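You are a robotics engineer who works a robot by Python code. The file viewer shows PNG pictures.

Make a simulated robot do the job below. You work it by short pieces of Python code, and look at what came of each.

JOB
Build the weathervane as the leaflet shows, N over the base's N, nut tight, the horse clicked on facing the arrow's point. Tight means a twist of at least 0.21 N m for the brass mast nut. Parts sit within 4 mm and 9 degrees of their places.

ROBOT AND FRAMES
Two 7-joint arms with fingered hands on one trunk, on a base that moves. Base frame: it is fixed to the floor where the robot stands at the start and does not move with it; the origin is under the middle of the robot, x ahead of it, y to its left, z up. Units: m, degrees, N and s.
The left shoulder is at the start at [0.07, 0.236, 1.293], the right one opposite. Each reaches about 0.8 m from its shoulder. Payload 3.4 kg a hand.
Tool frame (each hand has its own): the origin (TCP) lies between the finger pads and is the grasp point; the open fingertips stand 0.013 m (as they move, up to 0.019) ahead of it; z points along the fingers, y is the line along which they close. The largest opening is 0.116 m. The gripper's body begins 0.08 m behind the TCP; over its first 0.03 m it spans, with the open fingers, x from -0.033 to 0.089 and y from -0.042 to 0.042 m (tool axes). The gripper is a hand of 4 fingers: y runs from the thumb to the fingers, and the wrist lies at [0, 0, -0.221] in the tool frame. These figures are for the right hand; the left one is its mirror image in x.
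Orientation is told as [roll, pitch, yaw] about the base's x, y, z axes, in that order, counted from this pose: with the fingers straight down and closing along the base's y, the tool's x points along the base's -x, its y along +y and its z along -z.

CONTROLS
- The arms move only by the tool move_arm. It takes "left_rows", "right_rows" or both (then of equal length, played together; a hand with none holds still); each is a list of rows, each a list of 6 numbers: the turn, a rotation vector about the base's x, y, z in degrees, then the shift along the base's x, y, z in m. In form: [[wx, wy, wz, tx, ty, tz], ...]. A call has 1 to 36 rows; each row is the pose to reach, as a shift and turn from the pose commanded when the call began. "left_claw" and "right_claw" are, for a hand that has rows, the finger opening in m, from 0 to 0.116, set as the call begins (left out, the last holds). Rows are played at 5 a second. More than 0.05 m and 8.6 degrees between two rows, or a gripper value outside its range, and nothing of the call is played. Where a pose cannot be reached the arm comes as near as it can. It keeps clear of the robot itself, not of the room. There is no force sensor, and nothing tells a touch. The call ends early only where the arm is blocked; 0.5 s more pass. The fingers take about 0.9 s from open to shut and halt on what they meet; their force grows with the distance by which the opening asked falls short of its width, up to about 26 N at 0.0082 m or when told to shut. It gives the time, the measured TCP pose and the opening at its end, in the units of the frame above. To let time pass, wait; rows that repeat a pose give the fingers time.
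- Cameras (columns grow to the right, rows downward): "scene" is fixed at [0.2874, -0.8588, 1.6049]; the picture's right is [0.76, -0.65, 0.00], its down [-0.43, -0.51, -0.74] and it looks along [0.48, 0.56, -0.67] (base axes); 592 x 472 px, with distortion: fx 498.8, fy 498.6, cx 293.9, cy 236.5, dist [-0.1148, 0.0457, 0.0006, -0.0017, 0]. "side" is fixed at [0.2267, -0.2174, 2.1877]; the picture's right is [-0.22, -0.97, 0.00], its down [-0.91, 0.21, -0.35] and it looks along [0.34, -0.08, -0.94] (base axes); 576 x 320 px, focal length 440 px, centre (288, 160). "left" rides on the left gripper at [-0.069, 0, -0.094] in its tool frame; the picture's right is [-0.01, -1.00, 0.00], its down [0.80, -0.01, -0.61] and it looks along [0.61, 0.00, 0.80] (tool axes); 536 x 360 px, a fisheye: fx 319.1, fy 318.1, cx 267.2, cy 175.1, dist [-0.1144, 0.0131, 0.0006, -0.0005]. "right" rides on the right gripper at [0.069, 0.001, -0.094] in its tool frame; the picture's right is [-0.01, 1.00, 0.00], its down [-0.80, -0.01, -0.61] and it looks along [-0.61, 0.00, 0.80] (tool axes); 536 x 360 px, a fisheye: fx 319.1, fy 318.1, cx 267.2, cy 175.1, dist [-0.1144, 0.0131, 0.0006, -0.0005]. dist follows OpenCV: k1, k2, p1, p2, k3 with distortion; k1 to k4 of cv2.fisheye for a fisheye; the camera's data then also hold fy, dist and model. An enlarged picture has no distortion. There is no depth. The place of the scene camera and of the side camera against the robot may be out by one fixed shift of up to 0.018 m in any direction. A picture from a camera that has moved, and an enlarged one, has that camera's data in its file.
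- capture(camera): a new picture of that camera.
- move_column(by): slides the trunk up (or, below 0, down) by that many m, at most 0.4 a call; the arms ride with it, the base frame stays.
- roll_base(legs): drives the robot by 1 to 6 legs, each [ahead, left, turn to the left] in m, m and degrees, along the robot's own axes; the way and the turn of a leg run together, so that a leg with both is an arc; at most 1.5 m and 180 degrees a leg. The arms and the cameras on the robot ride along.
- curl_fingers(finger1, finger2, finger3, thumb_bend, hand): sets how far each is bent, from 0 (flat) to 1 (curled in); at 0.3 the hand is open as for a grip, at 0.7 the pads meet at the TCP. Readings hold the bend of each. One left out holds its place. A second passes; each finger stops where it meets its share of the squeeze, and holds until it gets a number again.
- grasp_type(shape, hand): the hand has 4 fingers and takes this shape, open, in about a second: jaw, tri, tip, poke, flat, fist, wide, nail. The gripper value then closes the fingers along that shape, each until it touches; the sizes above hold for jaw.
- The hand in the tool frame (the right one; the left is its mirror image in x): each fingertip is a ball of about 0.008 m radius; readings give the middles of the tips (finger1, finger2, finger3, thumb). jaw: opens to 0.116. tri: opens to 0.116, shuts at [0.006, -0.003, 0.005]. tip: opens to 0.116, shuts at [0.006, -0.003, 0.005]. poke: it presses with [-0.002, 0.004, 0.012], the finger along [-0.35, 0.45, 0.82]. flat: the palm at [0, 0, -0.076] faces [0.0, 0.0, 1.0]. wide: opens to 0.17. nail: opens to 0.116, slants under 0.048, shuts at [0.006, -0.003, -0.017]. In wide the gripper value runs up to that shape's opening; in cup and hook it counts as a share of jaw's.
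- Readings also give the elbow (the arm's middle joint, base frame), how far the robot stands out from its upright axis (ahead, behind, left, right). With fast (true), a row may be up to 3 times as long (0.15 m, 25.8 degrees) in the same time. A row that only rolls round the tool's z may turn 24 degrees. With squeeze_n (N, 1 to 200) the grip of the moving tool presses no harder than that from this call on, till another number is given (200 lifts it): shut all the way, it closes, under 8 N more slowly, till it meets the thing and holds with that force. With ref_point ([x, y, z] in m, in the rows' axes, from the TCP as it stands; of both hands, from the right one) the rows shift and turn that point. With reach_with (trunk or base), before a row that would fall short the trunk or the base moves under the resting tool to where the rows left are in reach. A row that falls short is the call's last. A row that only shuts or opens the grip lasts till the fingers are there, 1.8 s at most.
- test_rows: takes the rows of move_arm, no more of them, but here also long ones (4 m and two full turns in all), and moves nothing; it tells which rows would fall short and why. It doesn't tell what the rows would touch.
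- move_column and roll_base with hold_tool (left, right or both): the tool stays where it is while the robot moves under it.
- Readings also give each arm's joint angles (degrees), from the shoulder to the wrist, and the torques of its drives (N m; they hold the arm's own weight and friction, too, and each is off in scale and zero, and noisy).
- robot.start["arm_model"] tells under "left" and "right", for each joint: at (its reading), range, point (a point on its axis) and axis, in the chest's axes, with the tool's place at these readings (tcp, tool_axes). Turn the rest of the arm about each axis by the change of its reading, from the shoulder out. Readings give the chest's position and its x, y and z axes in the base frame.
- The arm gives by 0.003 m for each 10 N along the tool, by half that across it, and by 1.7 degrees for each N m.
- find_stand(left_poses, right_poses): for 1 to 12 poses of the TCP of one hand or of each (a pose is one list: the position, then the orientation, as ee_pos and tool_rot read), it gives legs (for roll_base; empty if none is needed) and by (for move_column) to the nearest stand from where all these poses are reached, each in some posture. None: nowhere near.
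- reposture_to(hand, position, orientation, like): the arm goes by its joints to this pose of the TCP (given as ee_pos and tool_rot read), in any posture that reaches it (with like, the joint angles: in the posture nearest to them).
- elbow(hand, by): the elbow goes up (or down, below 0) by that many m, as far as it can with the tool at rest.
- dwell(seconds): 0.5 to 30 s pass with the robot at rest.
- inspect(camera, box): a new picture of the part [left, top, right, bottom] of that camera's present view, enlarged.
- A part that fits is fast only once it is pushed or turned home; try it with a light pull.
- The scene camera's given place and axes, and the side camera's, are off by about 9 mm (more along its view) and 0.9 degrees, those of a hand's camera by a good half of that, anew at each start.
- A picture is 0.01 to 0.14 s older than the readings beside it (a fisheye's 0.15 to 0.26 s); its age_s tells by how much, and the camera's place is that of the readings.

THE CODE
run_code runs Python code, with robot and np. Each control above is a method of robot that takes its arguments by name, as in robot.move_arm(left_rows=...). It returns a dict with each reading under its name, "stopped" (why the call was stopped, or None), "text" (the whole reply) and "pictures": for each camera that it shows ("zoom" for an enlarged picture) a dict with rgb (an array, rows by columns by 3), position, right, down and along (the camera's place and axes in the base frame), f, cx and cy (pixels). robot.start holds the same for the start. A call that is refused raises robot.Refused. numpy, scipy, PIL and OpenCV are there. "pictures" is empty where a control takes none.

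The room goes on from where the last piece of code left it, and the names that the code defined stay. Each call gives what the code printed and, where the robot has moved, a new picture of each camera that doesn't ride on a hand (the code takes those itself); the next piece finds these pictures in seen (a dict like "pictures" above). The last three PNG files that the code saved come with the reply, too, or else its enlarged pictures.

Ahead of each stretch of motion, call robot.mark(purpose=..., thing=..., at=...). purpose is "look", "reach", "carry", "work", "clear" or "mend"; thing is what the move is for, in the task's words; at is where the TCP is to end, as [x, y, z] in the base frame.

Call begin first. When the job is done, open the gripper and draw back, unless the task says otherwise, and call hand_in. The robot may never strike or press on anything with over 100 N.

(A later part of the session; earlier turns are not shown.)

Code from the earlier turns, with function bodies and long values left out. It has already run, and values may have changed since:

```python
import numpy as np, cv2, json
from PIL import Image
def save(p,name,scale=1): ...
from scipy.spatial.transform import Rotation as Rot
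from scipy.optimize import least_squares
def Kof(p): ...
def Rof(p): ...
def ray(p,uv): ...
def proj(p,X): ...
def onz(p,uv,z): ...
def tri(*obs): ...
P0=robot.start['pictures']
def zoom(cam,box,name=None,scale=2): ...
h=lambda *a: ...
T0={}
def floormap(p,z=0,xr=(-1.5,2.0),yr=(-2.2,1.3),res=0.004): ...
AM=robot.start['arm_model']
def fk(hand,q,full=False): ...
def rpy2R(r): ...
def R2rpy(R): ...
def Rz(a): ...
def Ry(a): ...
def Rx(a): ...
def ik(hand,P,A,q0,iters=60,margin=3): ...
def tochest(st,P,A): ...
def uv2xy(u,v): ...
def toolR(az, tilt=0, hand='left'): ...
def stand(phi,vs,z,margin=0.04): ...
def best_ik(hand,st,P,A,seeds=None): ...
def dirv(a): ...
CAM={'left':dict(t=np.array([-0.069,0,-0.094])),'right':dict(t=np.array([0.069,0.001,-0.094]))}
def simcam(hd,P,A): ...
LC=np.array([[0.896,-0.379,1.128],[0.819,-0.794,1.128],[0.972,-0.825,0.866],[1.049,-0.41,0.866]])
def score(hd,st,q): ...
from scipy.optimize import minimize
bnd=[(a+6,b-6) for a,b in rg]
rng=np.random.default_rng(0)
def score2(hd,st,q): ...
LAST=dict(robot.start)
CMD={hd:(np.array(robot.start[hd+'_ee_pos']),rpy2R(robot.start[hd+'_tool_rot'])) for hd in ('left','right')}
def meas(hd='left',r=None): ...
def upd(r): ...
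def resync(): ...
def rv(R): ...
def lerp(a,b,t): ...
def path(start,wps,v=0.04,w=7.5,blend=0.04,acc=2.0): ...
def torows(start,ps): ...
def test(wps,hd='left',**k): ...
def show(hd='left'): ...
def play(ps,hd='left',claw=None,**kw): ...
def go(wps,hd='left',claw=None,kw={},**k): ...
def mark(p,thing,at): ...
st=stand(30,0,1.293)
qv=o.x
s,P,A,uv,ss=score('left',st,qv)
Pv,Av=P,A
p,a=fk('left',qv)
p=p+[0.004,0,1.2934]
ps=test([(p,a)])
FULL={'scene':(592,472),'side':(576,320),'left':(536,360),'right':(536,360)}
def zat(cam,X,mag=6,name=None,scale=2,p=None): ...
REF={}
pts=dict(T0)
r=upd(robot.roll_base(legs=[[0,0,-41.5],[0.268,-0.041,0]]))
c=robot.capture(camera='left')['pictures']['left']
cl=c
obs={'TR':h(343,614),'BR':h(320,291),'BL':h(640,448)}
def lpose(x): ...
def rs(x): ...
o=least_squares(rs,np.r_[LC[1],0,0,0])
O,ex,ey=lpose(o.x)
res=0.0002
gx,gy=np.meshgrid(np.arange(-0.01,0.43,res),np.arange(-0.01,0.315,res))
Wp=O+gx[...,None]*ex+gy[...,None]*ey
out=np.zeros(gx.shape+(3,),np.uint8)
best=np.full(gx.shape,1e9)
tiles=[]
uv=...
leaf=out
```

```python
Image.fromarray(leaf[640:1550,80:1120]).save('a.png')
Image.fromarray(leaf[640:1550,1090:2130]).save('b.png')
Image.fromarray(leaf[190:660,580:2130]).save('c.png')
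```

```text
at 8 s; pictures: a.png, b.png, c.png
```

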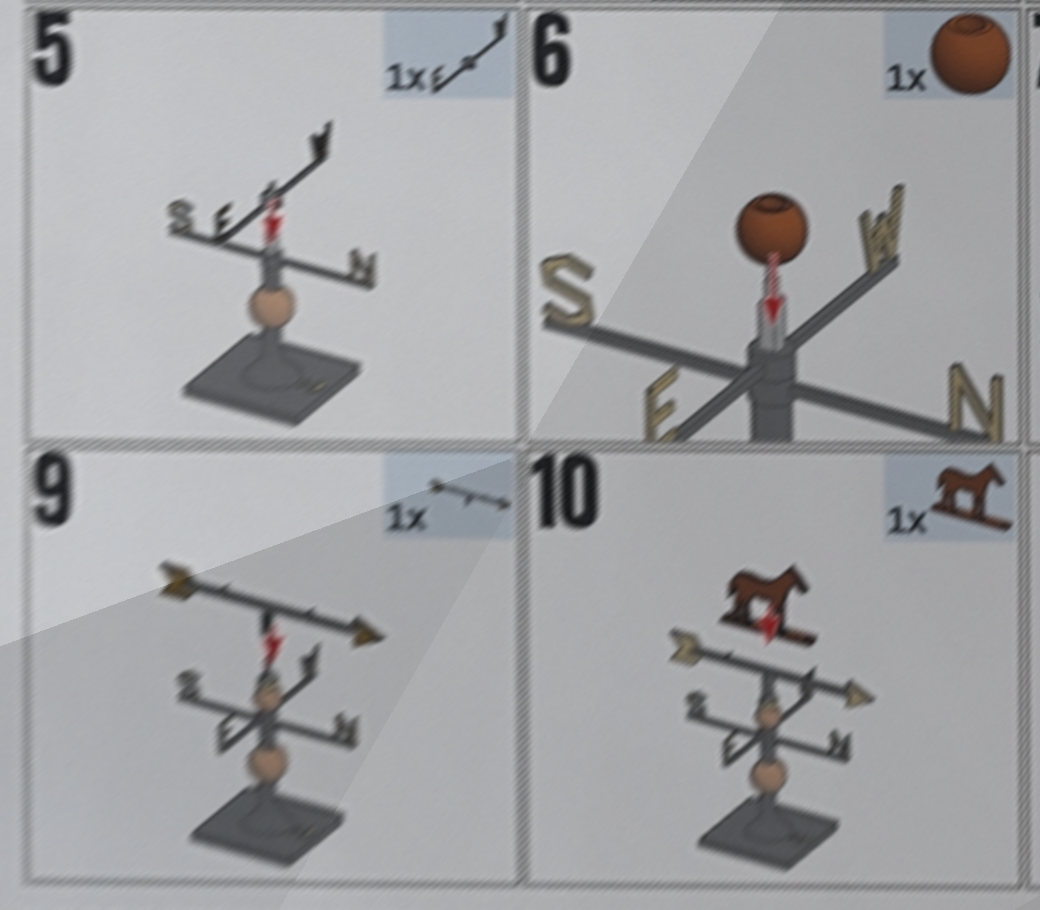

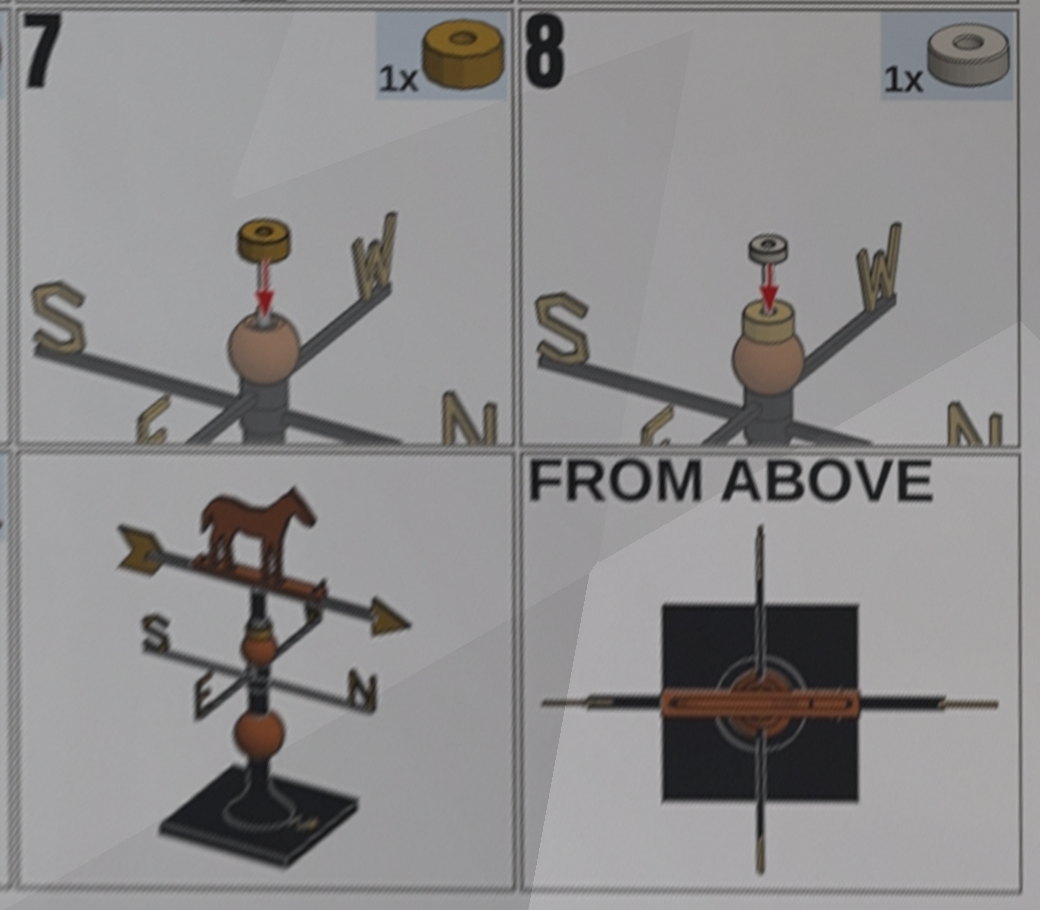

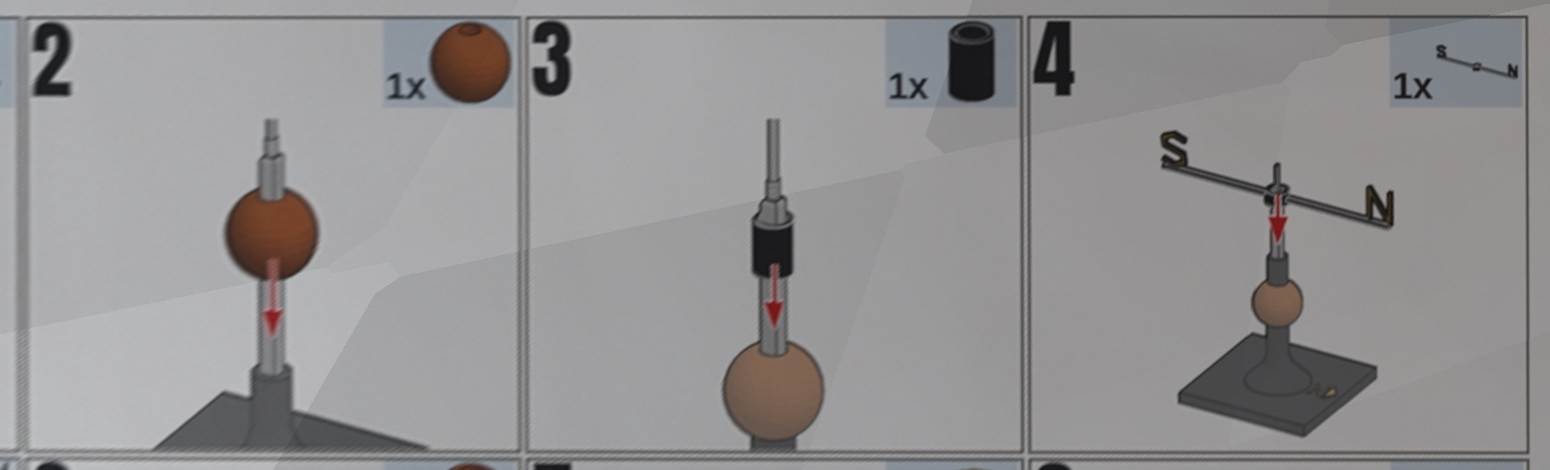

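```python
def grid(p,name,scale=2,crop=None,step=20,gamma=0.75,marks=None):
    """enlarged picture with pixel ticks in the picture's own coordinates"""
    im=p['rgb'];x0,y0,x1,y1=crop or (0,0,im.shape[1],im.shape[0])
    im=(255*(im[y0:y1,x0:x1]/255.)**gamma).astype(np.uint8)
    im=cv2.resize(im,None,fx=scale,fy=scale,interpolation=cv2.INTER_CUBIC)
    if marks is not None:
        for uv in np.array(marks).reshape(-1,2):
            q=((uv-[x0,y0])*scale-0.5);cv2.circle(im,(int(q[0]*16),int(q[1]*16)),20,(0,255,0),-1,cv2.LINE_AA,4)
    if name: Image.fromarray(im).save(name)
    return im
def mosaic(ims,name,cols=2):
    H=max(i.shape[0] for i in ims);W=max(i.shape[1] for i in ims);rows=-(-len(ims)//cols)
    o=np.zeros((H*rows,W*cols,3),np.uint8)
    for k,i in enumerate(ims): o[k//cols*H:k//cols*H+i.shape[0],k%cols*W:k%cols*W+i.shape[1]]=i
    Image.fromarray(o).save(name)
grid(REF['scene','mast_top'],'a.png');grid(REF['side','mast_top'],'b.png');grid(REF['scene','mast_low'],'c.png')
```

```text
at 8 s; pictures: a.png, b.png, c.png
```

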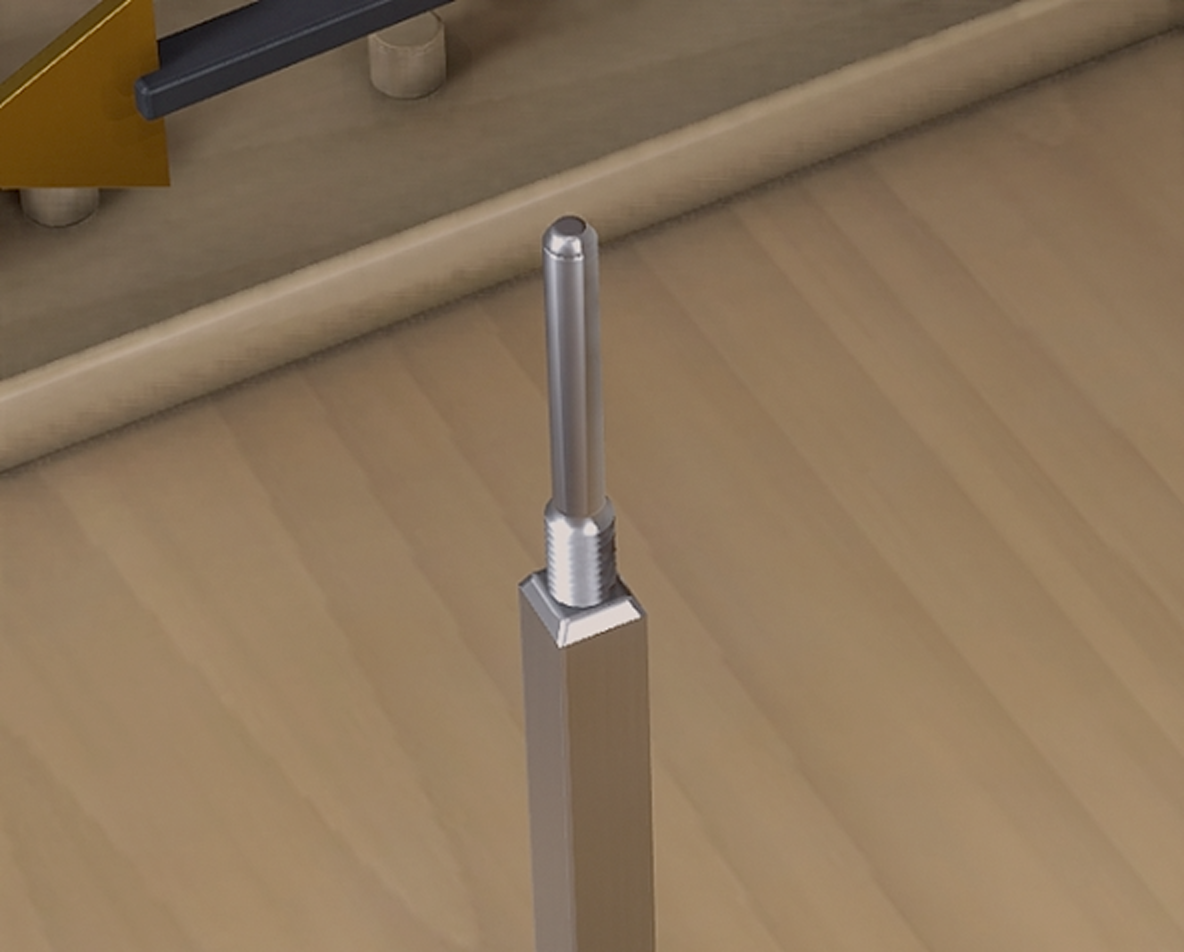

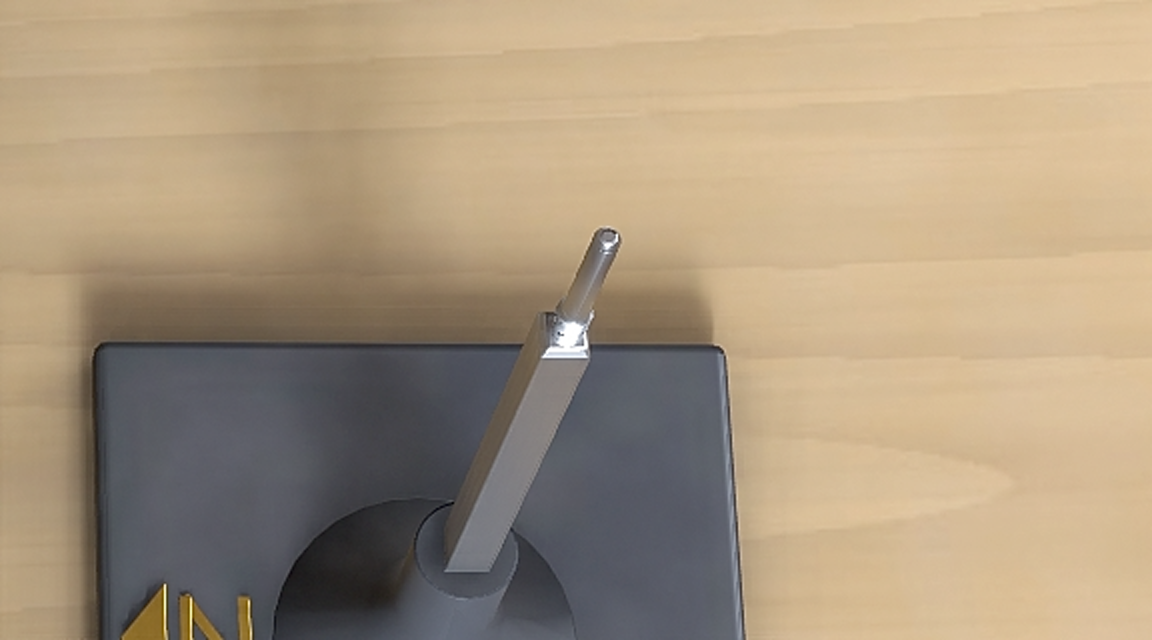

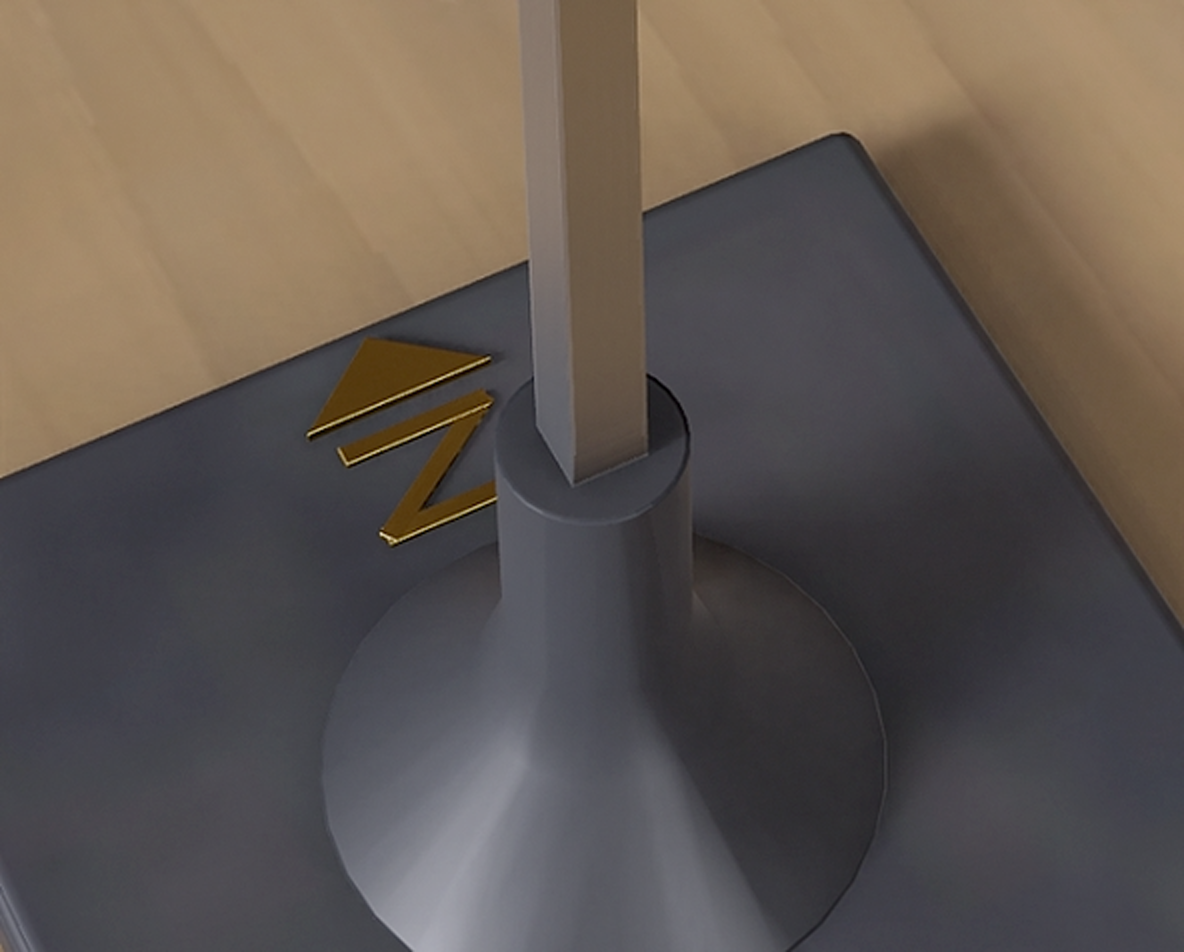

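```python
PK=[]
def picker(items,name,half=80,T=320,cols=4,gamma=0.7,marks=None):
    """items: (label,pic,X or uv[,half])"""
    ims=[];info=[]
    for it in items:
        lab,p,X=it[:3];hf=it[3] if len(it)>3 else half
        uv=proj(p,X) if len(X)==3 else np.array(X,float);s=T/(2.*hf);o=uv-hf
        Mx=np.array([[s,0,(0.5-o[0])*s-0.5],[0,s,(0.5-o[1])*s-0.5]])
        im=cv2.warpAffine((255*(p['rgb']/255.)**gamma).astype(np.uint8),Mx,(T,T),flags=cv2.INTER_CUBIC)
        if marks and len(it)>4:
            for q in (np.array(it[4]).reshape(-1,2)-o)*s-0.5: cv2.circle(im,(int(q[0]*16),int(q[1]*16)),14,(0,255,0),-1,cv2.LINE_AA,4)
        cv2.putText(im,lab,(3,13),0,0.45,(255,255,0),1);cv2.rectangle(im,(0,0),(T-1,T-1),(255,255,255),1)
        ims.append(im);info.append((lab,p,o,s))
    mosaic(ims,name,cols);return dict(info=info,T=T,cols=cols)
def pick(pk,u,v):
    T=pk['T'];i=int(v//T)*pk['cols']+int(u//T);lab,p,o,s=pk['info'][i]
    return lab,p,o+np.array([u%T,v%T])/s
names=['bigball','smallball','nut_top','sleeve_top','washer_top','EWhub','NShub','apin1','apin2','hhole1','hhole2','pin_top']
pkS=picker([(k,REF['scene',k],T0[k],100 if k=='bigball' else 70) for k in names],'a.png')
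pkD=picker([(k,REF['side',k],T0[k],70 if k=='bigball' else 50) for k in names],'b.png')
rn=['base_c1','base_c2','base_c4','bigball','washer_top','EWhub','NShub','apin1','hhole1','tray_c2','mast_tip','pin_top']
pkR=picker([(k,REF['right',k],T0[k],140 if k=='bigball' else 90) for k in rn],'c.png')
```

```text
at 8 s; pictures: a.png, b.png, c.png
```

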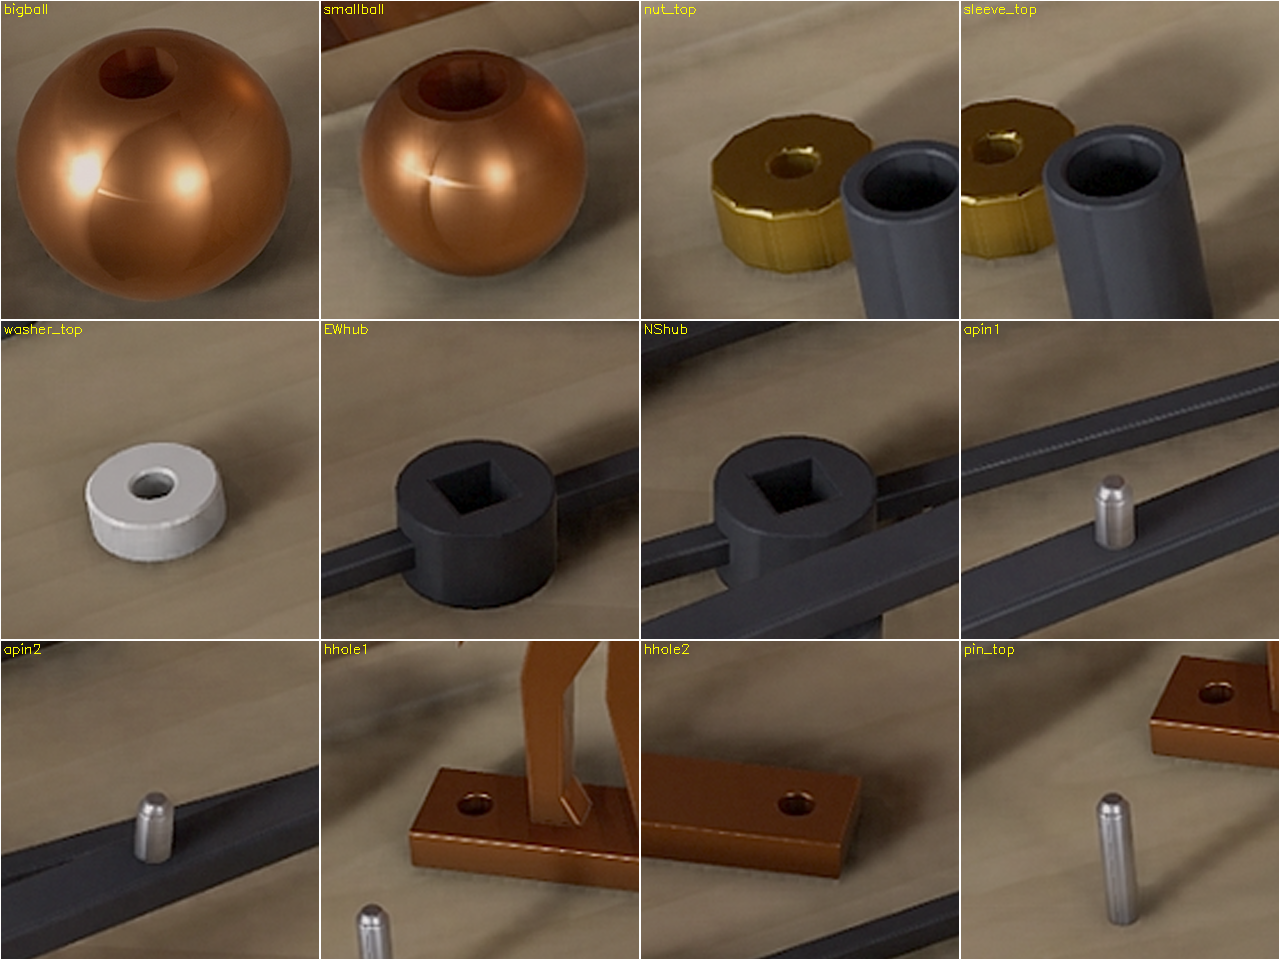

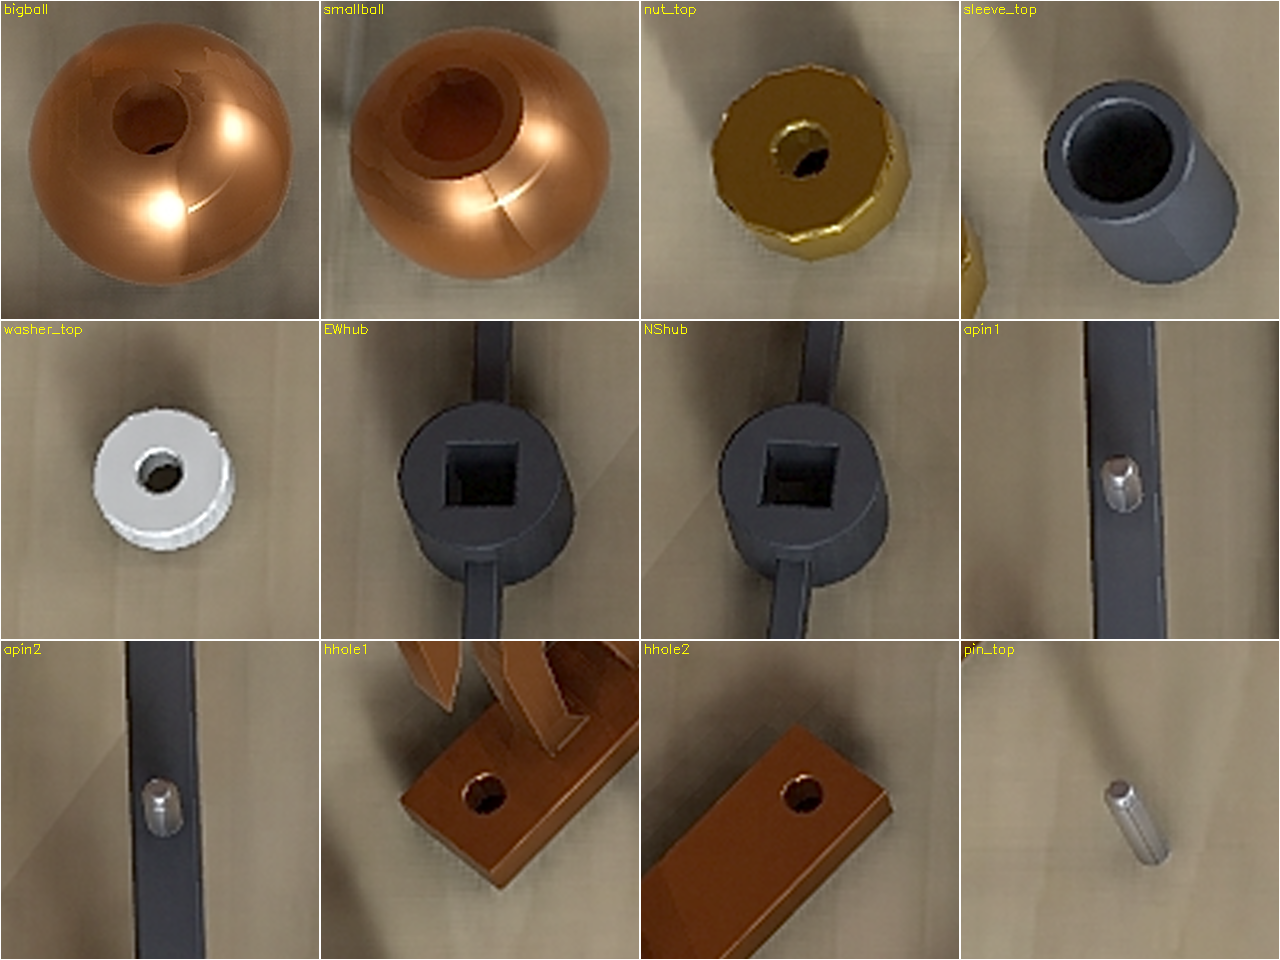

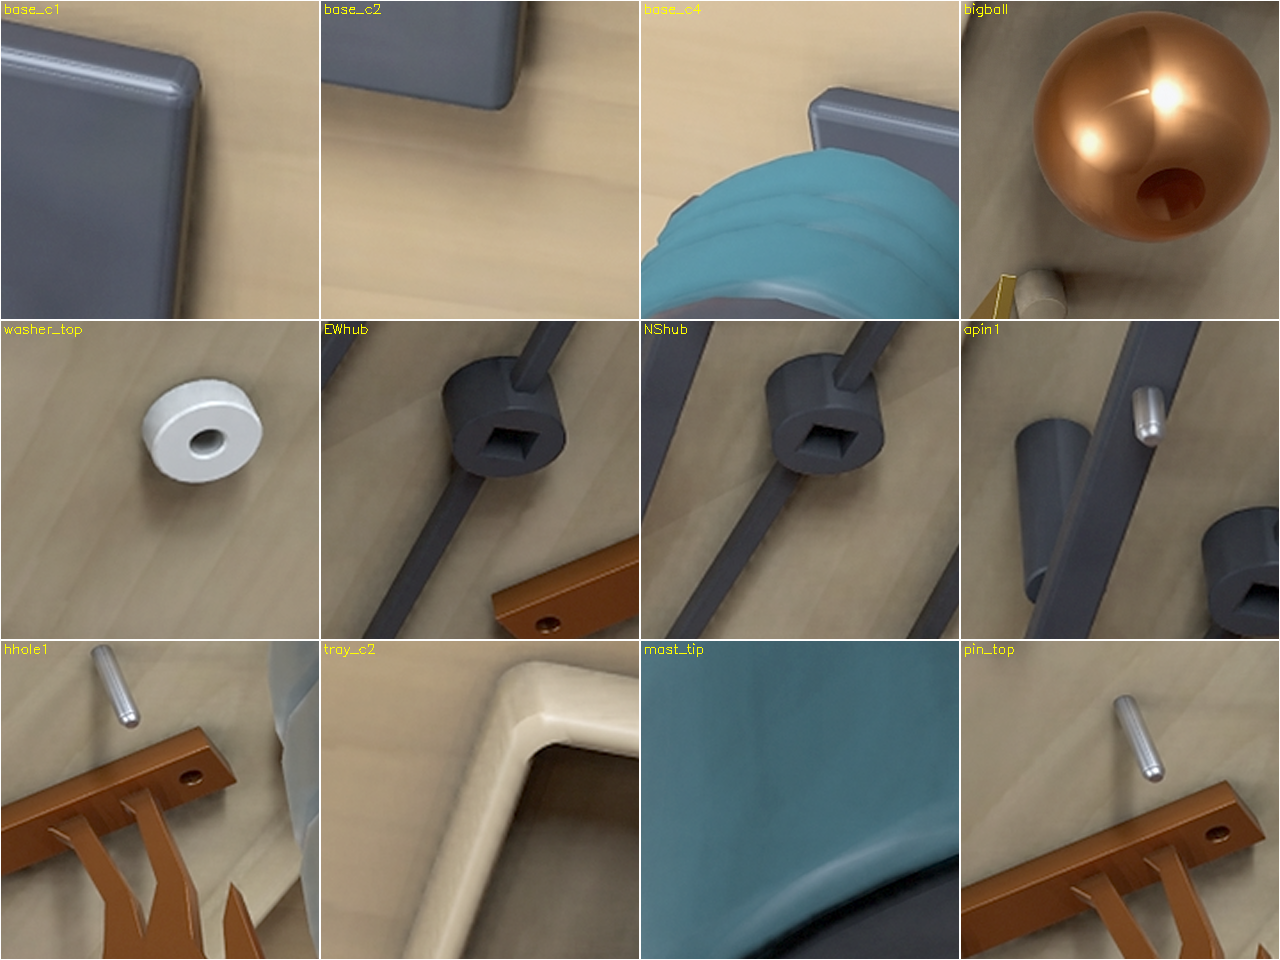

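```python
OBS=[]   # (point, view, pic, uv)
VIEWS={'scene':dict(cam='scene'),'side':dict(cam='side'),'r0':dict(cam='right',P=np.array(robot.start['right_ee_pos']),A=rpy2R(robot.start['right_tool_rot']),start=True)}
def add(view,pk,lst):
    for it in lst:
        lab,p,uv=pick(pk,it[-2],it[-1]);OBS.append((it[0] if len(it)==3 else lab,view,p,uv))
add('scene',pkS,[(154,164),('bigball_top',137.5,73),(474,163),('smallball_top',462,87),(793.5,163),(1113,167),(151,485),(475.5,488),(794,485),(1114,481),(155,798),(475,803),(796.5,803),(1113,799)])
add('side',pkD,[(160.5,154),('bigball_top',151,118),(480,152),('smallball_top',452,114),(801,151),(1119,150),(159,471),(481,474),(799,474),(1120,465),(159,789),(484,793),(802,793),(1119,789)])
add('r0',pkR,[(1152,127),('bigball_top',1171,194),(207,443),(510,444),(828,442),(1152,440),(191,777),(1155,776)])
OBS+=[('mast_tip','scene',REF['scene','mast_top'],h(570,226)),('mast_tip','side',REF['side','mast_top'],h(609,237)),
('collar','scene',REF['scene','mast_low'],h(593,440)),('collar','side',REF['side','mast_top'],h(466,550)),
('sq_top_c','scene',REF['scene','mast_top'],h(565,646)),('sq_top_c','side',REF['side','mast_top'],h(589,359)),
('sq_bot_c','scene',REF['scene','mast_low'],h(575,484)),('sq_bot_c','side',REF['side','mast_top'],h(490,571)),
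('sq_bot_d','scene',REF['scene','mast_low'],h(537,428)),('sq_bot_d','side',REF['side','mast_top'],h(445,571)),
('Ntri_far','scene',REF['scene','mast_low'],h(491,357)),('Ntri_far','side',REF['side','mast_top'],h(165,583))]
def newview(name,hd='left'):
    r=robot.capture(camera=hd);p=r['pictures'][hd]
    R=Rof(p);A=(CAM[hd]['R'].T@R).T;P=p['position']-A@CAM[hd]['t']
    VIEWS[name]=dict(cam=hd,P=P,A=A,pic=p,cmd=CMD[hd],meas=meas(hd));return p
p=newview('L1');print(VIEWS['L1']['P'],meas()[0])
items=[]
for k in ['NShub','EWhub','bigball','base_c2','apin1','apin2','hhole2','atip']:
    uv=proj(p,T0[k]);print(k,uv)
    if 0<uv[0]<536 and 0<uv[1]<360: items.append((k,zat('left',T0[k],p=p),T0[k],120))
pk=picker(items,'a.png')
```

```text
[ 1.0401 -0.3424  1.2747] [ 1.0398 -0.3432  1.2772]
NShub [ 21.7852 199.7679]
EWhub [ -6.436  202.7491]
bigball [ 21.4183 336.5344]
base_c2 [139.3271 330.9551]
apin1 [ 36.3653 280.649 ]
apin2 [ 54.3939 191.0481]
hhole2 [ -9.399  141.9946]
atip [ 33.2959 332.4313]
at 8 s; pictures: a.png
```

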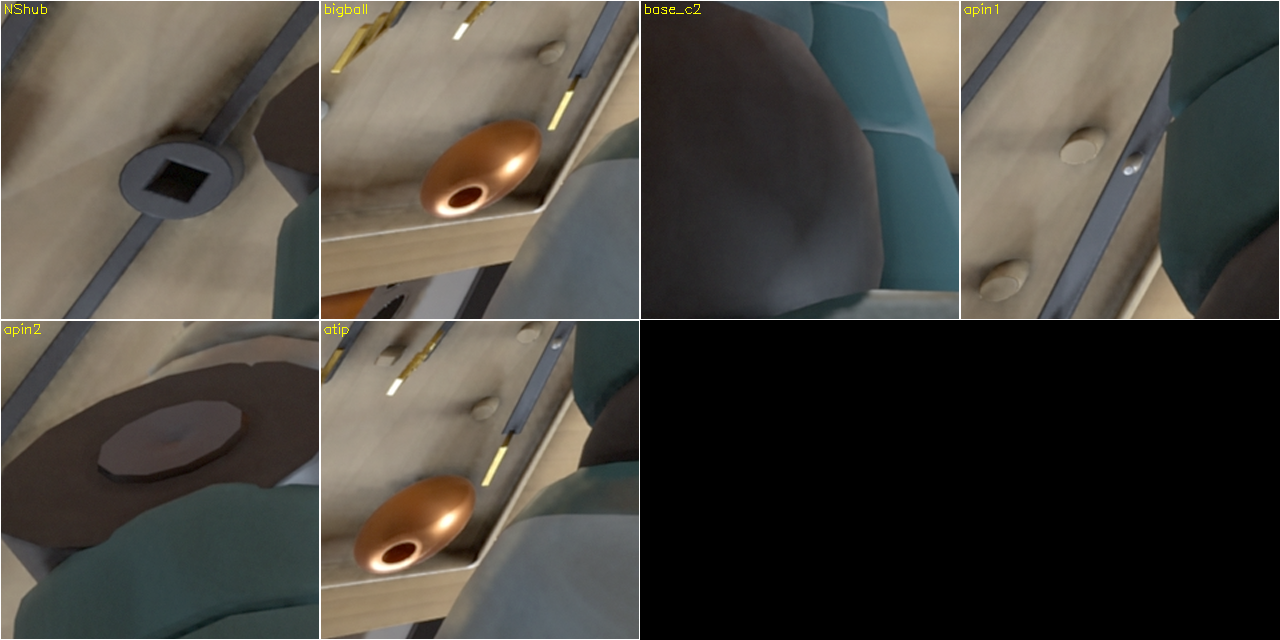

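```python
add('L1',pk,[(176,181),('bigball_top',465,197),(1130,168)])
VIEWS['r0']['pic']=P0['right'];VIEWS['scene']['pic']=P0['scene'];VIEWS['side']['pic']=P0['side']
CORR={c:np.zeros(6) for c in('scene','side','left','right')};VC={};PT={}
def vfix(view,x=None,xv=None):
    """world rotation and shift to put on a picture of this view"""
    V=VIEWS[view];x=CORR[V['cam']] if x is None else x
    if xv is None: xv=VC.get(view,np.zeros(6))
    Rm=Rof(V['pic']);return cv2.Rodrigues(Rm.T@x[3:]+xv[3:])[0],Rm.T@x[:3]+xv[:3]
def fix(p,view,RD=None):
    dR,dt=RD or vfix(view);q=dict(p);R=Rof(p)@dR.T
    q.update(position=np.array(p['position'])+dt,right=R[0],down=R[1],along=R[2]);return q
LEVEL=[('EWhub','NShub'),('hhole1','hhole2'),('apin1','apin2'),('sq_bot_c','collar'),('sq_bot_d','collar')]
PLUMB=[('mast_tip','collar'),('sq_top_c','sq_bot_c'),('bigball','bigball_top'),('smallball','smallball_top')]
TOOLPT=[] # (view,pic,uv,point in world from the readings,sigma m)
def bundle(verbose=True):
    cnt={}
    for o in OBS: cnt.setdefault(o[0],set()).add(o[1])
    names=[k for k in cnt if len(cnt[k])>1];obs=[o for o in OBS if o[0] in names]
    hv=[v for v in VIEWS if VIEWS[v]['cam'] in('left','right') and any(o[1]==v for o in obs)];cams=list(CORR)
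    X0=[PT[k] if k in PT else tri(*[(o[2],o[3]) for o in obs if o[0]==k])[0] for k in names]
    rays=[ray(o[2],o[3]) for o in obs];ni={k:i for i,k in enumerate(names)}
    def un(x): return {c:x[6*i:6*i+6] for i,c in enumerate(cams)},{v:x[24+6*i:30+6*i] for i,v in enumerate(hv)},x[24+6*len(hv):].reshape(-1,3)
    def res(x,raw=False):
        C,Vc,X=un(x);F={v:vfix(v,C[VIEWS[v]['cam']],Vc.get(v,np.zeros(6))) for v in set(o[1] for o in obs)};r=[];E=[]
        for o,d in zip(obs,rays):
            dR,dt=F[o[1]];e=X[ni[o[0]]]-o[2]['position']-dt;d2=dR@d;e=e-d2*(e@d2);r.append(e/0.0002);E.append(np.linalg.norm(e))
        if raw:return E
        for c in cams: r.append(C[c]/(np.r_[[0.012]*3,[0.012]*3] if c in('scene','side') else np.r_[[0.004]*3,[0.007]*3]))
        for v in hv: r.append(Vc[v]/(np.r_[0.004,0.004,0.001,0.002,0.002,0.004] if VIEWS[v].get('start') else np.r_[[0.0006]*3,[0.0015]*3]))
        for a,b in LEVEL:
            if a in ni and b in ni:r.append([(X[ni[a],2]-X[ni[b],2])/0.0002])
        for a,b in PLUMB:
            if a in ni and b in ni:r.append((X[ni[a],:2]-X[ni[b],:2])/0.0002)
        for v,p,uv,Xw,sg in TOOLPT:
            dR,dt=vfix(v,C[VIEWS[v]['cam']],np.zeros(6) if VIEWS[v]['cam'] in('left','right') else None);e=Xw-p['position']-dt;d2=dR@ray(p,uv);r.append((e-d2*(e@d2))/sg)
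        return np.concatenate(r)
    x0=np.r_[np.concatenate([CORR[c] for c in cams]),np.concatenate([VC.get(v,np.zeros(6)) for v in hv]),np.ravel(X0)]
    o=least_squares(res,x0,x_scale=0.001,method='lm');C,Vc,X=un(o.x);CORR.update(C);VC.update(Vc);PT.update({k:X[i] for k,i in ni.items()})
    sd_=np.sqrt(np.diag(np.linalg.inv(o.jac.T@o.jac)));_,_,SX=un(sd_);E=res(o.x,True)
    print('cost',round(o.cost,1),'n',len(obs),'worst',[(obs[i][0],obs[i][1],round(E[i]*1000,2)) for i in np.argsort(E)[::-1][:4]])
    for c in cams:print(c,np.round(C[c][:3]*1000,1),np.round(np.degrees(C[c][3:]),2))
    if verbose:
        for v in hv:print(v,np.round(Vc[v][:3]*1000,1),np.round(np.degrees(Vc[v][3:]),2))
        for k in names:print(k,PT[k],np.round(SX[ni[k]]*1000,1))
bundle()
def mystand():
    return (LAST['chest position'][0]-0.003,LAST['chest position'][1]+0.003,LAST['robot x, y, heading'][2],LAST['chest position'][2])
def sols(P,A,hd='left',st=None,n=25):
    p,a=tochest(st or mystand(),P,A);out=[];rg=np.array(AM[hd]['range'])
    for t in range(n):
        q0=rg[:,0]+(rg[:,1]-rg[:,0])*rng.uniform(0.15,0.85,7);q,e,ea=ik(hd,p,a,q0,iters=50)
        if e<0.002 and ea<1 and not any(np.abs(q-x).max()<20 for x in out): out.append(q)
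    return [np.round(x) for x in out]
for az in (136,120,105,90):
    print(az,sols(PT['bigball'],toolR(az,35)))
```

```text
cost 16.6 n 51 worst [('apin1', 'scene', np.float64(0.31)), ('sq_top_c', 'scene', np.float64(0.27)), ('sq_bot_c', 'side', np.float64(0.26)), ('sq_bot_d', 'scene', np.float64(0.22))]
scene [ 2.1  5.6 -0.2] [ 0.03 -0.29  0.63]
side [0.4 5.5 2.9] [-0.13  0.1   0.32]
left [ 0.2  0.8 -4.5] [0.21 0.12 0.03]
right [-1.8 -0.7  3.1] [-0.29 -0.36 -0.  ]
r0 [ 1.3 -1.9 -0.2] [-0.02 -0.02 -0.07]
L1 [-0.   0.1  0.1] [-0.   -0.01  0.01]
bigball [ 0.6202 -0.1732  0.8911] [3.5 3.6 4.8]
bigball_top [ 0.6202 -0.1734  0.9181] [3.5 3.6 4.7]
smallball [0.8084 0.0441 0.8812] [3.7 4.4 5.2]
smallball_top [0.8083 0.0442 0.8982] [3.7 4.4 5.1]
nut_top [0.6763 0.0413 0.8773] [3.6 4.4 5.1]
sleeve_top [ 0.6776 -0.0029  0.8983] [3.6 4.2 5. ]
washer_top [ 0.6693 -0.0717  0.8717] [3.5 3.9 5.1]
EWhub [ 0.8769 -0.1322  0.8801] [3.7 3.9 5.1]
NShub [ 0.8954 -0.1923  0.8802] [3.7 3.8 5.1]
apin1 [ 0.7828 -0.2298  0.923 ] [3.4 3.6 4.7]
apin2 [ 0.9325 -0.2549  0.923 ] [3.8 3.7 4.7]
hhole1 [0.8752 0.0134 0.8715] [3.8 4.4 5.3]
hhole2 [ 0.9682 -0.1071  0.8714] [3.9 4.1 5.3]
pin_top [ 0.827  -0.0226  0.8891] [3.6 4.2 5.1]
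mast_tip [ 0.5716 -0.5006  1.1611] [3.7 3.6 3.6]
collar [ 0.5716 -0.5005  0.9497] [3.7 3.6 4.5]
sq_top_c [ 0.5652 -0.5045  1.102 ] [3.7 3.6 3.8]
sq_bot_c [ 0.5651 -0.5046  0.9499] [3.7 3.7 4.5]
sq_bot_d [ 0.5674 -0.494   0.9496] [3.7 3.6 4.5]
Ntri_far [ 0.602  -0.4378  0.8755] [3.6 3.5 4.9]
136 [array([ 18.,  94., -80., 138.,  -9., -42.,   5.]), array([ -47.,    4.,   19.,  138., -155.,   59.,   76.]), array([-60.,  49.,  12., 138.,  14., -44., -53.]), array([160.,  84., 137., 138., -11., -43.,  10.]), array([-25.,  97., -38., 138., -12., -43.,  12.]), array([-50.,  14.,  17., 138.,  24., -55., -94.]), array([  54.,   95., -114.,  138.,   -8.,  -42.,    2.])]
120 [array([ -55.,   34.,   20.,  134.,   42.,  -47., -101.]), array([ 28.,  98., -88., 134.,  -8., -25.,  -9.]), array([ -45.,    8.,   25.,  134.,   41.,  -64., -124.]), array([  2., 100., -64., 134., -14., -26.,  -0.]), array([ -48.,  118.,  -23.,  134.,  144.,   35., -141.]), array([  65.,  100., -123.,  134.,    1.,  -25.,  -22.]), array([ -43.,    5.,   25.,  134., -139.,   66.,   53.])]
105 [array([ 92., -11., 142., 129., -44., -85., 102.]), array([ -50.,   31.,   24.,  129.,   59.,  -55., -128.]), array([  5., 101., -64., 129.,  -8., -11., -16.]), array([  89.,  107., -140.,  129., -130.,   18.,   94.]), array([ 93.,  -9., 143., 129., 135.,  84., -79.]), array([ -50.,   30.,   24.,  129., -122.,   56.,   51.]), array([161.,  75., 136., 129., -33., -13.,  12.]), array([  62.,  101., -116.,  129.,   34.,  -13.,  -65.])]
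90 [array([-13., 104., -45., 124., -22.,   3., -10.]), array([-20., 106., -40., 124.,  29.,   3., -59.]), array([160.,  74., 140., 124.,  28.,   3., -59.]), array([  79.,  102., -128.,  124.,  -88.,   19.,   45.]), array([ -36.,   18.,   29.,  124., -119.,   79.,   27.]), array([  54.,  100., -106.,  124.,  -84.,   14.,   44.]), array([  54.,  100., -106.,  124.,   96.,  -14., -136.]), array([166.,  76., 135., 124., 161.,  -3., 168.]), array([ 88., -12., 136., 124., 126.,  89., -83.]), array([ 88., -12., 136., 124., -54., -89.,  97.]), array([-26., 108., -36., 124.,  57.,   5., -86.]), array([-17., 105., -43., 124.,   2.,   3., -33.]), array([ -37.,   20.,   28.,  124.,   62.,  -77., -152.]), array([ -32.,  111.,  -31.,  124., -106.,   -8.,   80.])]
at 8 s; pictures: none, as the robot has not moved
```

```python
def vis(P,A,names,hd='left'):
    c=simcam(hd,P,A);o=[]
    for k in names:
        X=PT[k];u,v=proj(c,X)
        if 15<u<521 and 10<v<345 and (v<100 or 140<u<395): o.append('%s(%d,%d)'%(k,u,v))
    return o
Ab=toolR(110,35);Gb=PT['bigball']-0.009*Ab[:,2]
pre=Gb-0.11*Ab[:,2]
mid=(np.array([0.74,-0.17,1.17]),toolR(75,10))
ps=test([mid,(pre,Ab),(Gb,Ab,0.02)],blend=0.08)
q=np.array(LAST['left_joint angles'])
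for i,(P,A) in enumerate(ps):
    q,e,ea=ik('left',*tochest(mystand(),P,A),q,iters=20)
    print(i,P,np.round(q),round(e,3),vis(P,A,['mast_tip','collar','bigball','nut_top','sleeve_top','washer_top','NShub','EWhub','apin1','smallball']))
```

```text
22 rows: left hand would fall short: row 15, 16 (row 15: joint 4 at its end (1 is at the shoulder); short by 0.007 m and 1.0 degrees; another posture of the arm reaches the last pose; with reach_with the robot looks for a place from which the rows are in reach)
left fingertips at the last pose, as now bent (base frame): [[0.549, -0.176, 0.884], [0.559, -0.205, 0.905], [0.683, -0.16, 0.905], [0.673, -0.131, 0.884]]
0 [ 1.0315 -0.3384  1.2742] [ 102.   30.  -68.   20. -113.   67.  -33.] 0.0 []
1 [ 1.0069 -0.3242  1.2654] [  99.   41.  -71.   41. -111.   74.  -19.] 0.0 []
2 [ 0.9741 -0.3053  1.2537] [  99.   49.  -74.   55. -108.   80.   -7.] 0.0 ['collar(157,339)']
3 [ 0.9414 -0.2863  1.242 ] [  99.   55.  -76.   66. -105.   85.    3.] 0.0 ['collar(155,315)', 'NShub(83,64)', 'EWhub(48,57)']
4 [ 0.9086 -0.2674  1.2303] [ 100.   61.  -78.   74. -101.   89.   12.] 0.0 ['collar(157,292)', 'NShub(121,26)', 'EWhub(84,15)']
5 [ 0.8759 -0.2485  1.2186] [100.  66. -80.  82. -97.  92.  20.] 0.0 ['collar(164,272)', 'washer_top(15,67)', 'apin1(120,80)']
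6 [ 0.8431 -0.2296  1.2069] [101.  71. -81.  89. -92.  95.  28.] 0.0 ['collar(174,254)', 'bigball(58,97)', 'washer_top(45,27)', 'apin1(161,53)']
7 [ 0.8104 -0.2107  1.1952] [101.  76. -81.  95. -87.  97.  35.] 0.0 ['collar(186,239)', 'bigball(88,66)', 'apin1(208,36)']
8 [ 0.7781 -0.1924  1.1815] [100.  82. -81. 102. -83.  97.  42.] 0.0 ['collar(199,229)', 'bigball(120,42)', 'apin1(256,30)']
9 [ 0.7474 -0.1759  1.1628] [ 97.  89. -81. 110. -80.  95.  48.] 0.0 ['mast_tip(203,343)', 'collar(206,223)', 'bigball(149,24)', 'apin1(297,32)']
10 [ 0.719  -0.1618  1.1391] [ 93.  98. -81. 118. -78.  88.  53.] 0.0 ['mast_tip(201,343)', 'collar(206,219)', 'bigball(171,12)', 'apin1(330,42)']
11 [ 0.6936 -0.1502  1.1111] [ 88. 107. -82. 126. -77.  79.  56.] 0.0 ['collar(200,217)', 'NShub(436,21)', 'apin1(355,58)']
12 [ 0.6698 -0.1401  1.0811] [ 83. 117. -86. 134. -79.  67.  58.] 0.0 ['collar(191,217)', 'NShub(454,45)', 'apin1(373,78)']
13 [ 0.6461 -0.13    1.0511] [ 79. 126. -92. 140. -82.  54.  59.] 0.0 ['collar(182,217)', 'bigball(221,15)', 'NShub(465,74)', 'EWhub(479,36)', 'apin1(387,105)']
14 [ 0.6253 -0.1226  1.0214] [ 72. 131. -99. 141. -86.  40.  59.] 0.024 ['collar(174,219)', 'bigball(240,33)', 'EWhub(491,71)']
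15 [ 0.6116 -0.1215  0.9927] [  65.  131. -105.  141.  -93.   26.   63.] 0.031 ['collar(166,224)', 'bigball(254,55)']
16 [ 0.6059 -0.1269  0.9671] [  61.  125. -109.  141. -107.   18.   76.] 0.018 ['collar(160,232)', 'bigball(262,77)']
17 [ 0.6069 -0.1364  0.9471] [  65.  121. -115.  141. -121.   17.   89.] 0.0 ['collar(156,242)', 'bigball(266,95)']
18 [ 0.6107 -0.147   0.9308] [  70.  116. -121.  138. -130.   18.   97.] 0.0 ['collar(153,252)', 'bigball(266,111)']
19 [ 0.6145 -0.1577  0.9146] [  76.  112. -128.  135. -137.   19.  104.] 0.0 ['collar(150,263)', 'bigball(266,130)']
20 [ 0.6174 -0.1657  0.9025] [  81.  109. -133.  133. -143.   19.  110.] 0.0 ['collar(148,271)', 'bigball(265,148)', 'washer_top(510,17)']
21 [ 0.6184 -0.1683  0.8985] [  82.  107. -134.  132. -145.   19.  112.] 0.0 ['collar(147,274)', 'bigball(265,154)', 'washer_top(518,21)']
at 8 s; pictures: scene, side
```

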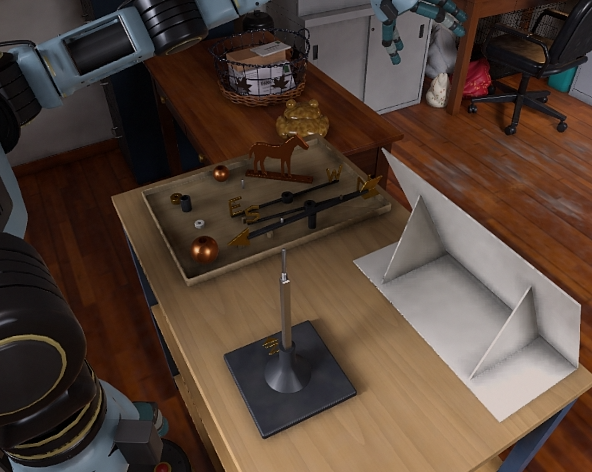

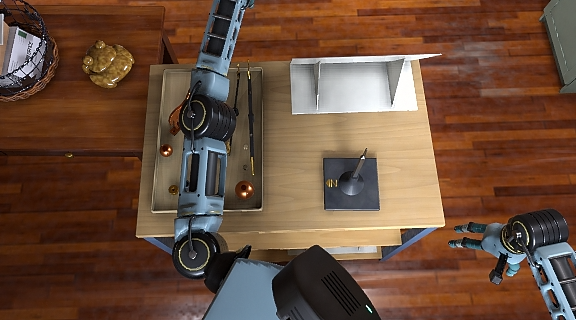

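```python
def sim(ps,names=[],every=1,q=None):
    q=np.array(LAST['left_joint angles']) if q is None else q
    for i,(P,A) in enumerate(ps):
        q,e,ea=ik('left',*tochest(mystand(),P,A),q,iters=20)
        if i%every==0 or i==len(ps)-1: print(i,P,np.round(q),round(e,3),vis(P,A,names) if names else '')
    return q
Ab=toolR(100,35);Gb=PT['bigball']-0.009*Ab[:,2]
mid=(np.array([0.775,-0.19,1.15]),toolR(68,17))
ps=test([mid,(Gb+[0.012,0.012,0.07],Ab),(Gb,Ab,0.02)],blend=0.02)
sim(ps,['mast_tip','collar','bigball','nut_top','sleeve_top','washer_top','NShub','EWhub','apin1','smallball'],2)
print(vis(*mid,list(PT)))
```

```text
20 rows: every row is in reach
left fingertips at the last pose, as now bent (base frame): [[0.549, -0.164, 0.884], [0.554, -0.195, 0.905], [0.684, -0.172, 0.905], [0.679, -0.141, 0.884]]
0 [ 1.032  -0.3387  1.2735] [ 102.   28.  -67.   17. -113.   67.  -35.] 0.0 []
2 [ 0.9781 -0.3075  1.2476] [  98.   47.  -73.   51. -107.   80.  -10.] 0.0 ['collar(159,334)']
4 [ 0.9166 -0.2719  1.218 ] [ 97.  59. -76.  69. -98.  88.   6.] 0.0 ['collar(162,282)', 'NShub(115,17)']
6 [ 0.8551 -0.2363  1.1885] [ 96.  69. -79.  82. -87.  92.  20.] 0.0 ['collar(181,238)', 'bigball(54,91)', 'washer_top(35,23)', 'apin1(155,41)']
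8 [ 0.7935 -0.2007  1.1589] [ 94.  80. -80.  93. -77.  93.  31.] 0.0 ['mast_tip(210,329)', 'collar(211,208)', 'bigball(116,29)']
10 [ 0.7402 -0.1818  1.106 ] [ 85.  95. -81. 110. -73.  78.  41.] 0.0 ['mast_tip(204,335)', 'collar(209,204)', 'apin1(323,16)']
12 [ 0.6916 -0.1703  1.0447] [ 75. 109. -87. 125. -75.  55.  47.] 0.0 ['collar(196,212)', 'NShub(477,18)', 'apin1(383,59)']
14 [ 0.6431 -0.1589  0.9834] [ 62. 116. -97. 135. -84.  29.  55.] 0.0 ['collar(184,225)', 'bigball(222,22)', 'NShub(511,97)']
16 [ 0.6258 -0.1615  0.9368] [ 51. 110. -99. 133. -99.  14.  68.] 0.0 ['collar(184,251)', 'bigball(249,82)']
18 [ 0.6201 -0.1673  0.9033] [  51.  104. -104.  129. -120.   11.   87.] 0.0 ['collar(187,274)', 'bigball(263,144)']
19 [ 0.6193 -0.1681  0.8985] [  51.  103. -105.  129. -123.   10.   90.] 0.0 ['collar(188,278)', 'bigball(265,154)']
['bigball(139,15)', 'bigball_top(132,25)', 'mast_tip(214,325)', 'collar(221,202)', 'sq_top_c(213,289)', 'sq_bot_c(219,204)', 'sq_bot_d(217,201)', 'Ntri_far(224,141)']
at 8 s; pictures: scene, side
```

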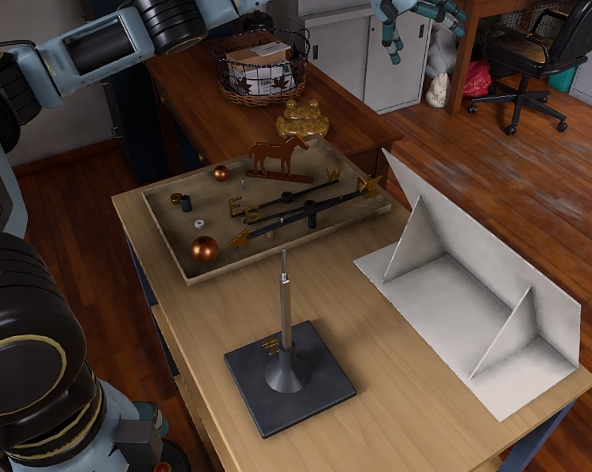

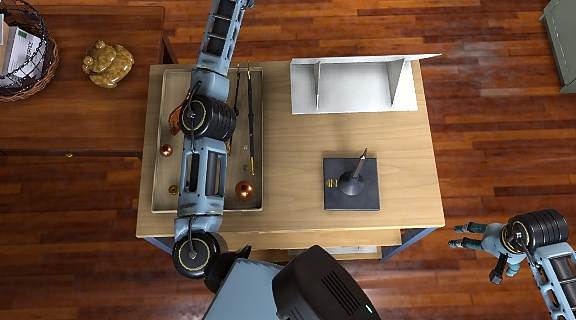

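```python
mid=(np.array([0.80,-0.18,1.15]),toolR(66,12));print(vis(*mid,list(PT)))
mark('reach','large ball',Gb)
go([mid])
def shoot(view,names,half=100,hd='left',name='a.png',full='b.png'):
    p=newview(view,hd);pf=fix(p,view);items=[]
    for k in names:
        X=PT[k] if isinstance(k,str) else k[1];lab=k if isinstance(k,str) else k[0]
        uv=proj(pf,X)
        if 0<uv[0]<536 and 0<uv[1]<360:
            z=zat(hd,X,p=pf);items.append((lab,z,proj(fix(z,view),X),half if isinstance(k,str) or len(k)<3 else k[2]))
    if full: save(p,full,1.5)
    return picker(items,name)
pk=shoot('L2',['mast_tip','sq_top_c','collar','Ntri_far','bigball_top','washer_top','apin1','sleeve_top'])
print(VIEWS['L2']['P']-CMD['left'][0],np.degrees(rv(VIEWS['L2']['A']@CMD['left'][1].T)))
```

```text
['bigball(132,50)', 'bigball_top(125,60)', 'apin1(270,40)', 'apin2(406,24)', 'collar(219,230)', 'sq_top_c(211,313)', 'sq_bot_c(217,232)', 'sq_bot_d(215,228)', 'Ntri_far(220,171)']
t 11.8 pos [ 0.7979 -0.1762  1.1494] rot [-0.2, 12.0, 65.9] err mm [-2.1  3.8 -0.6] deg [-0.08 -0.18 -0.06] w 0.1162 
 q [74.0, 80.4, -58.3, 92.2, -81.6, 99.8, 30.2] tau [6.92, 4.41, 6.12, 0.8, 0.14, -0.03, 0.15] chest [0.1755, -0.207, 1.29] stopped None
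[-0.0033  0.0031 -0.0008] [ 0.0183 -0.1107 -0.2677]
at 12 s; pictures: scene, side, b.png, a.png
```

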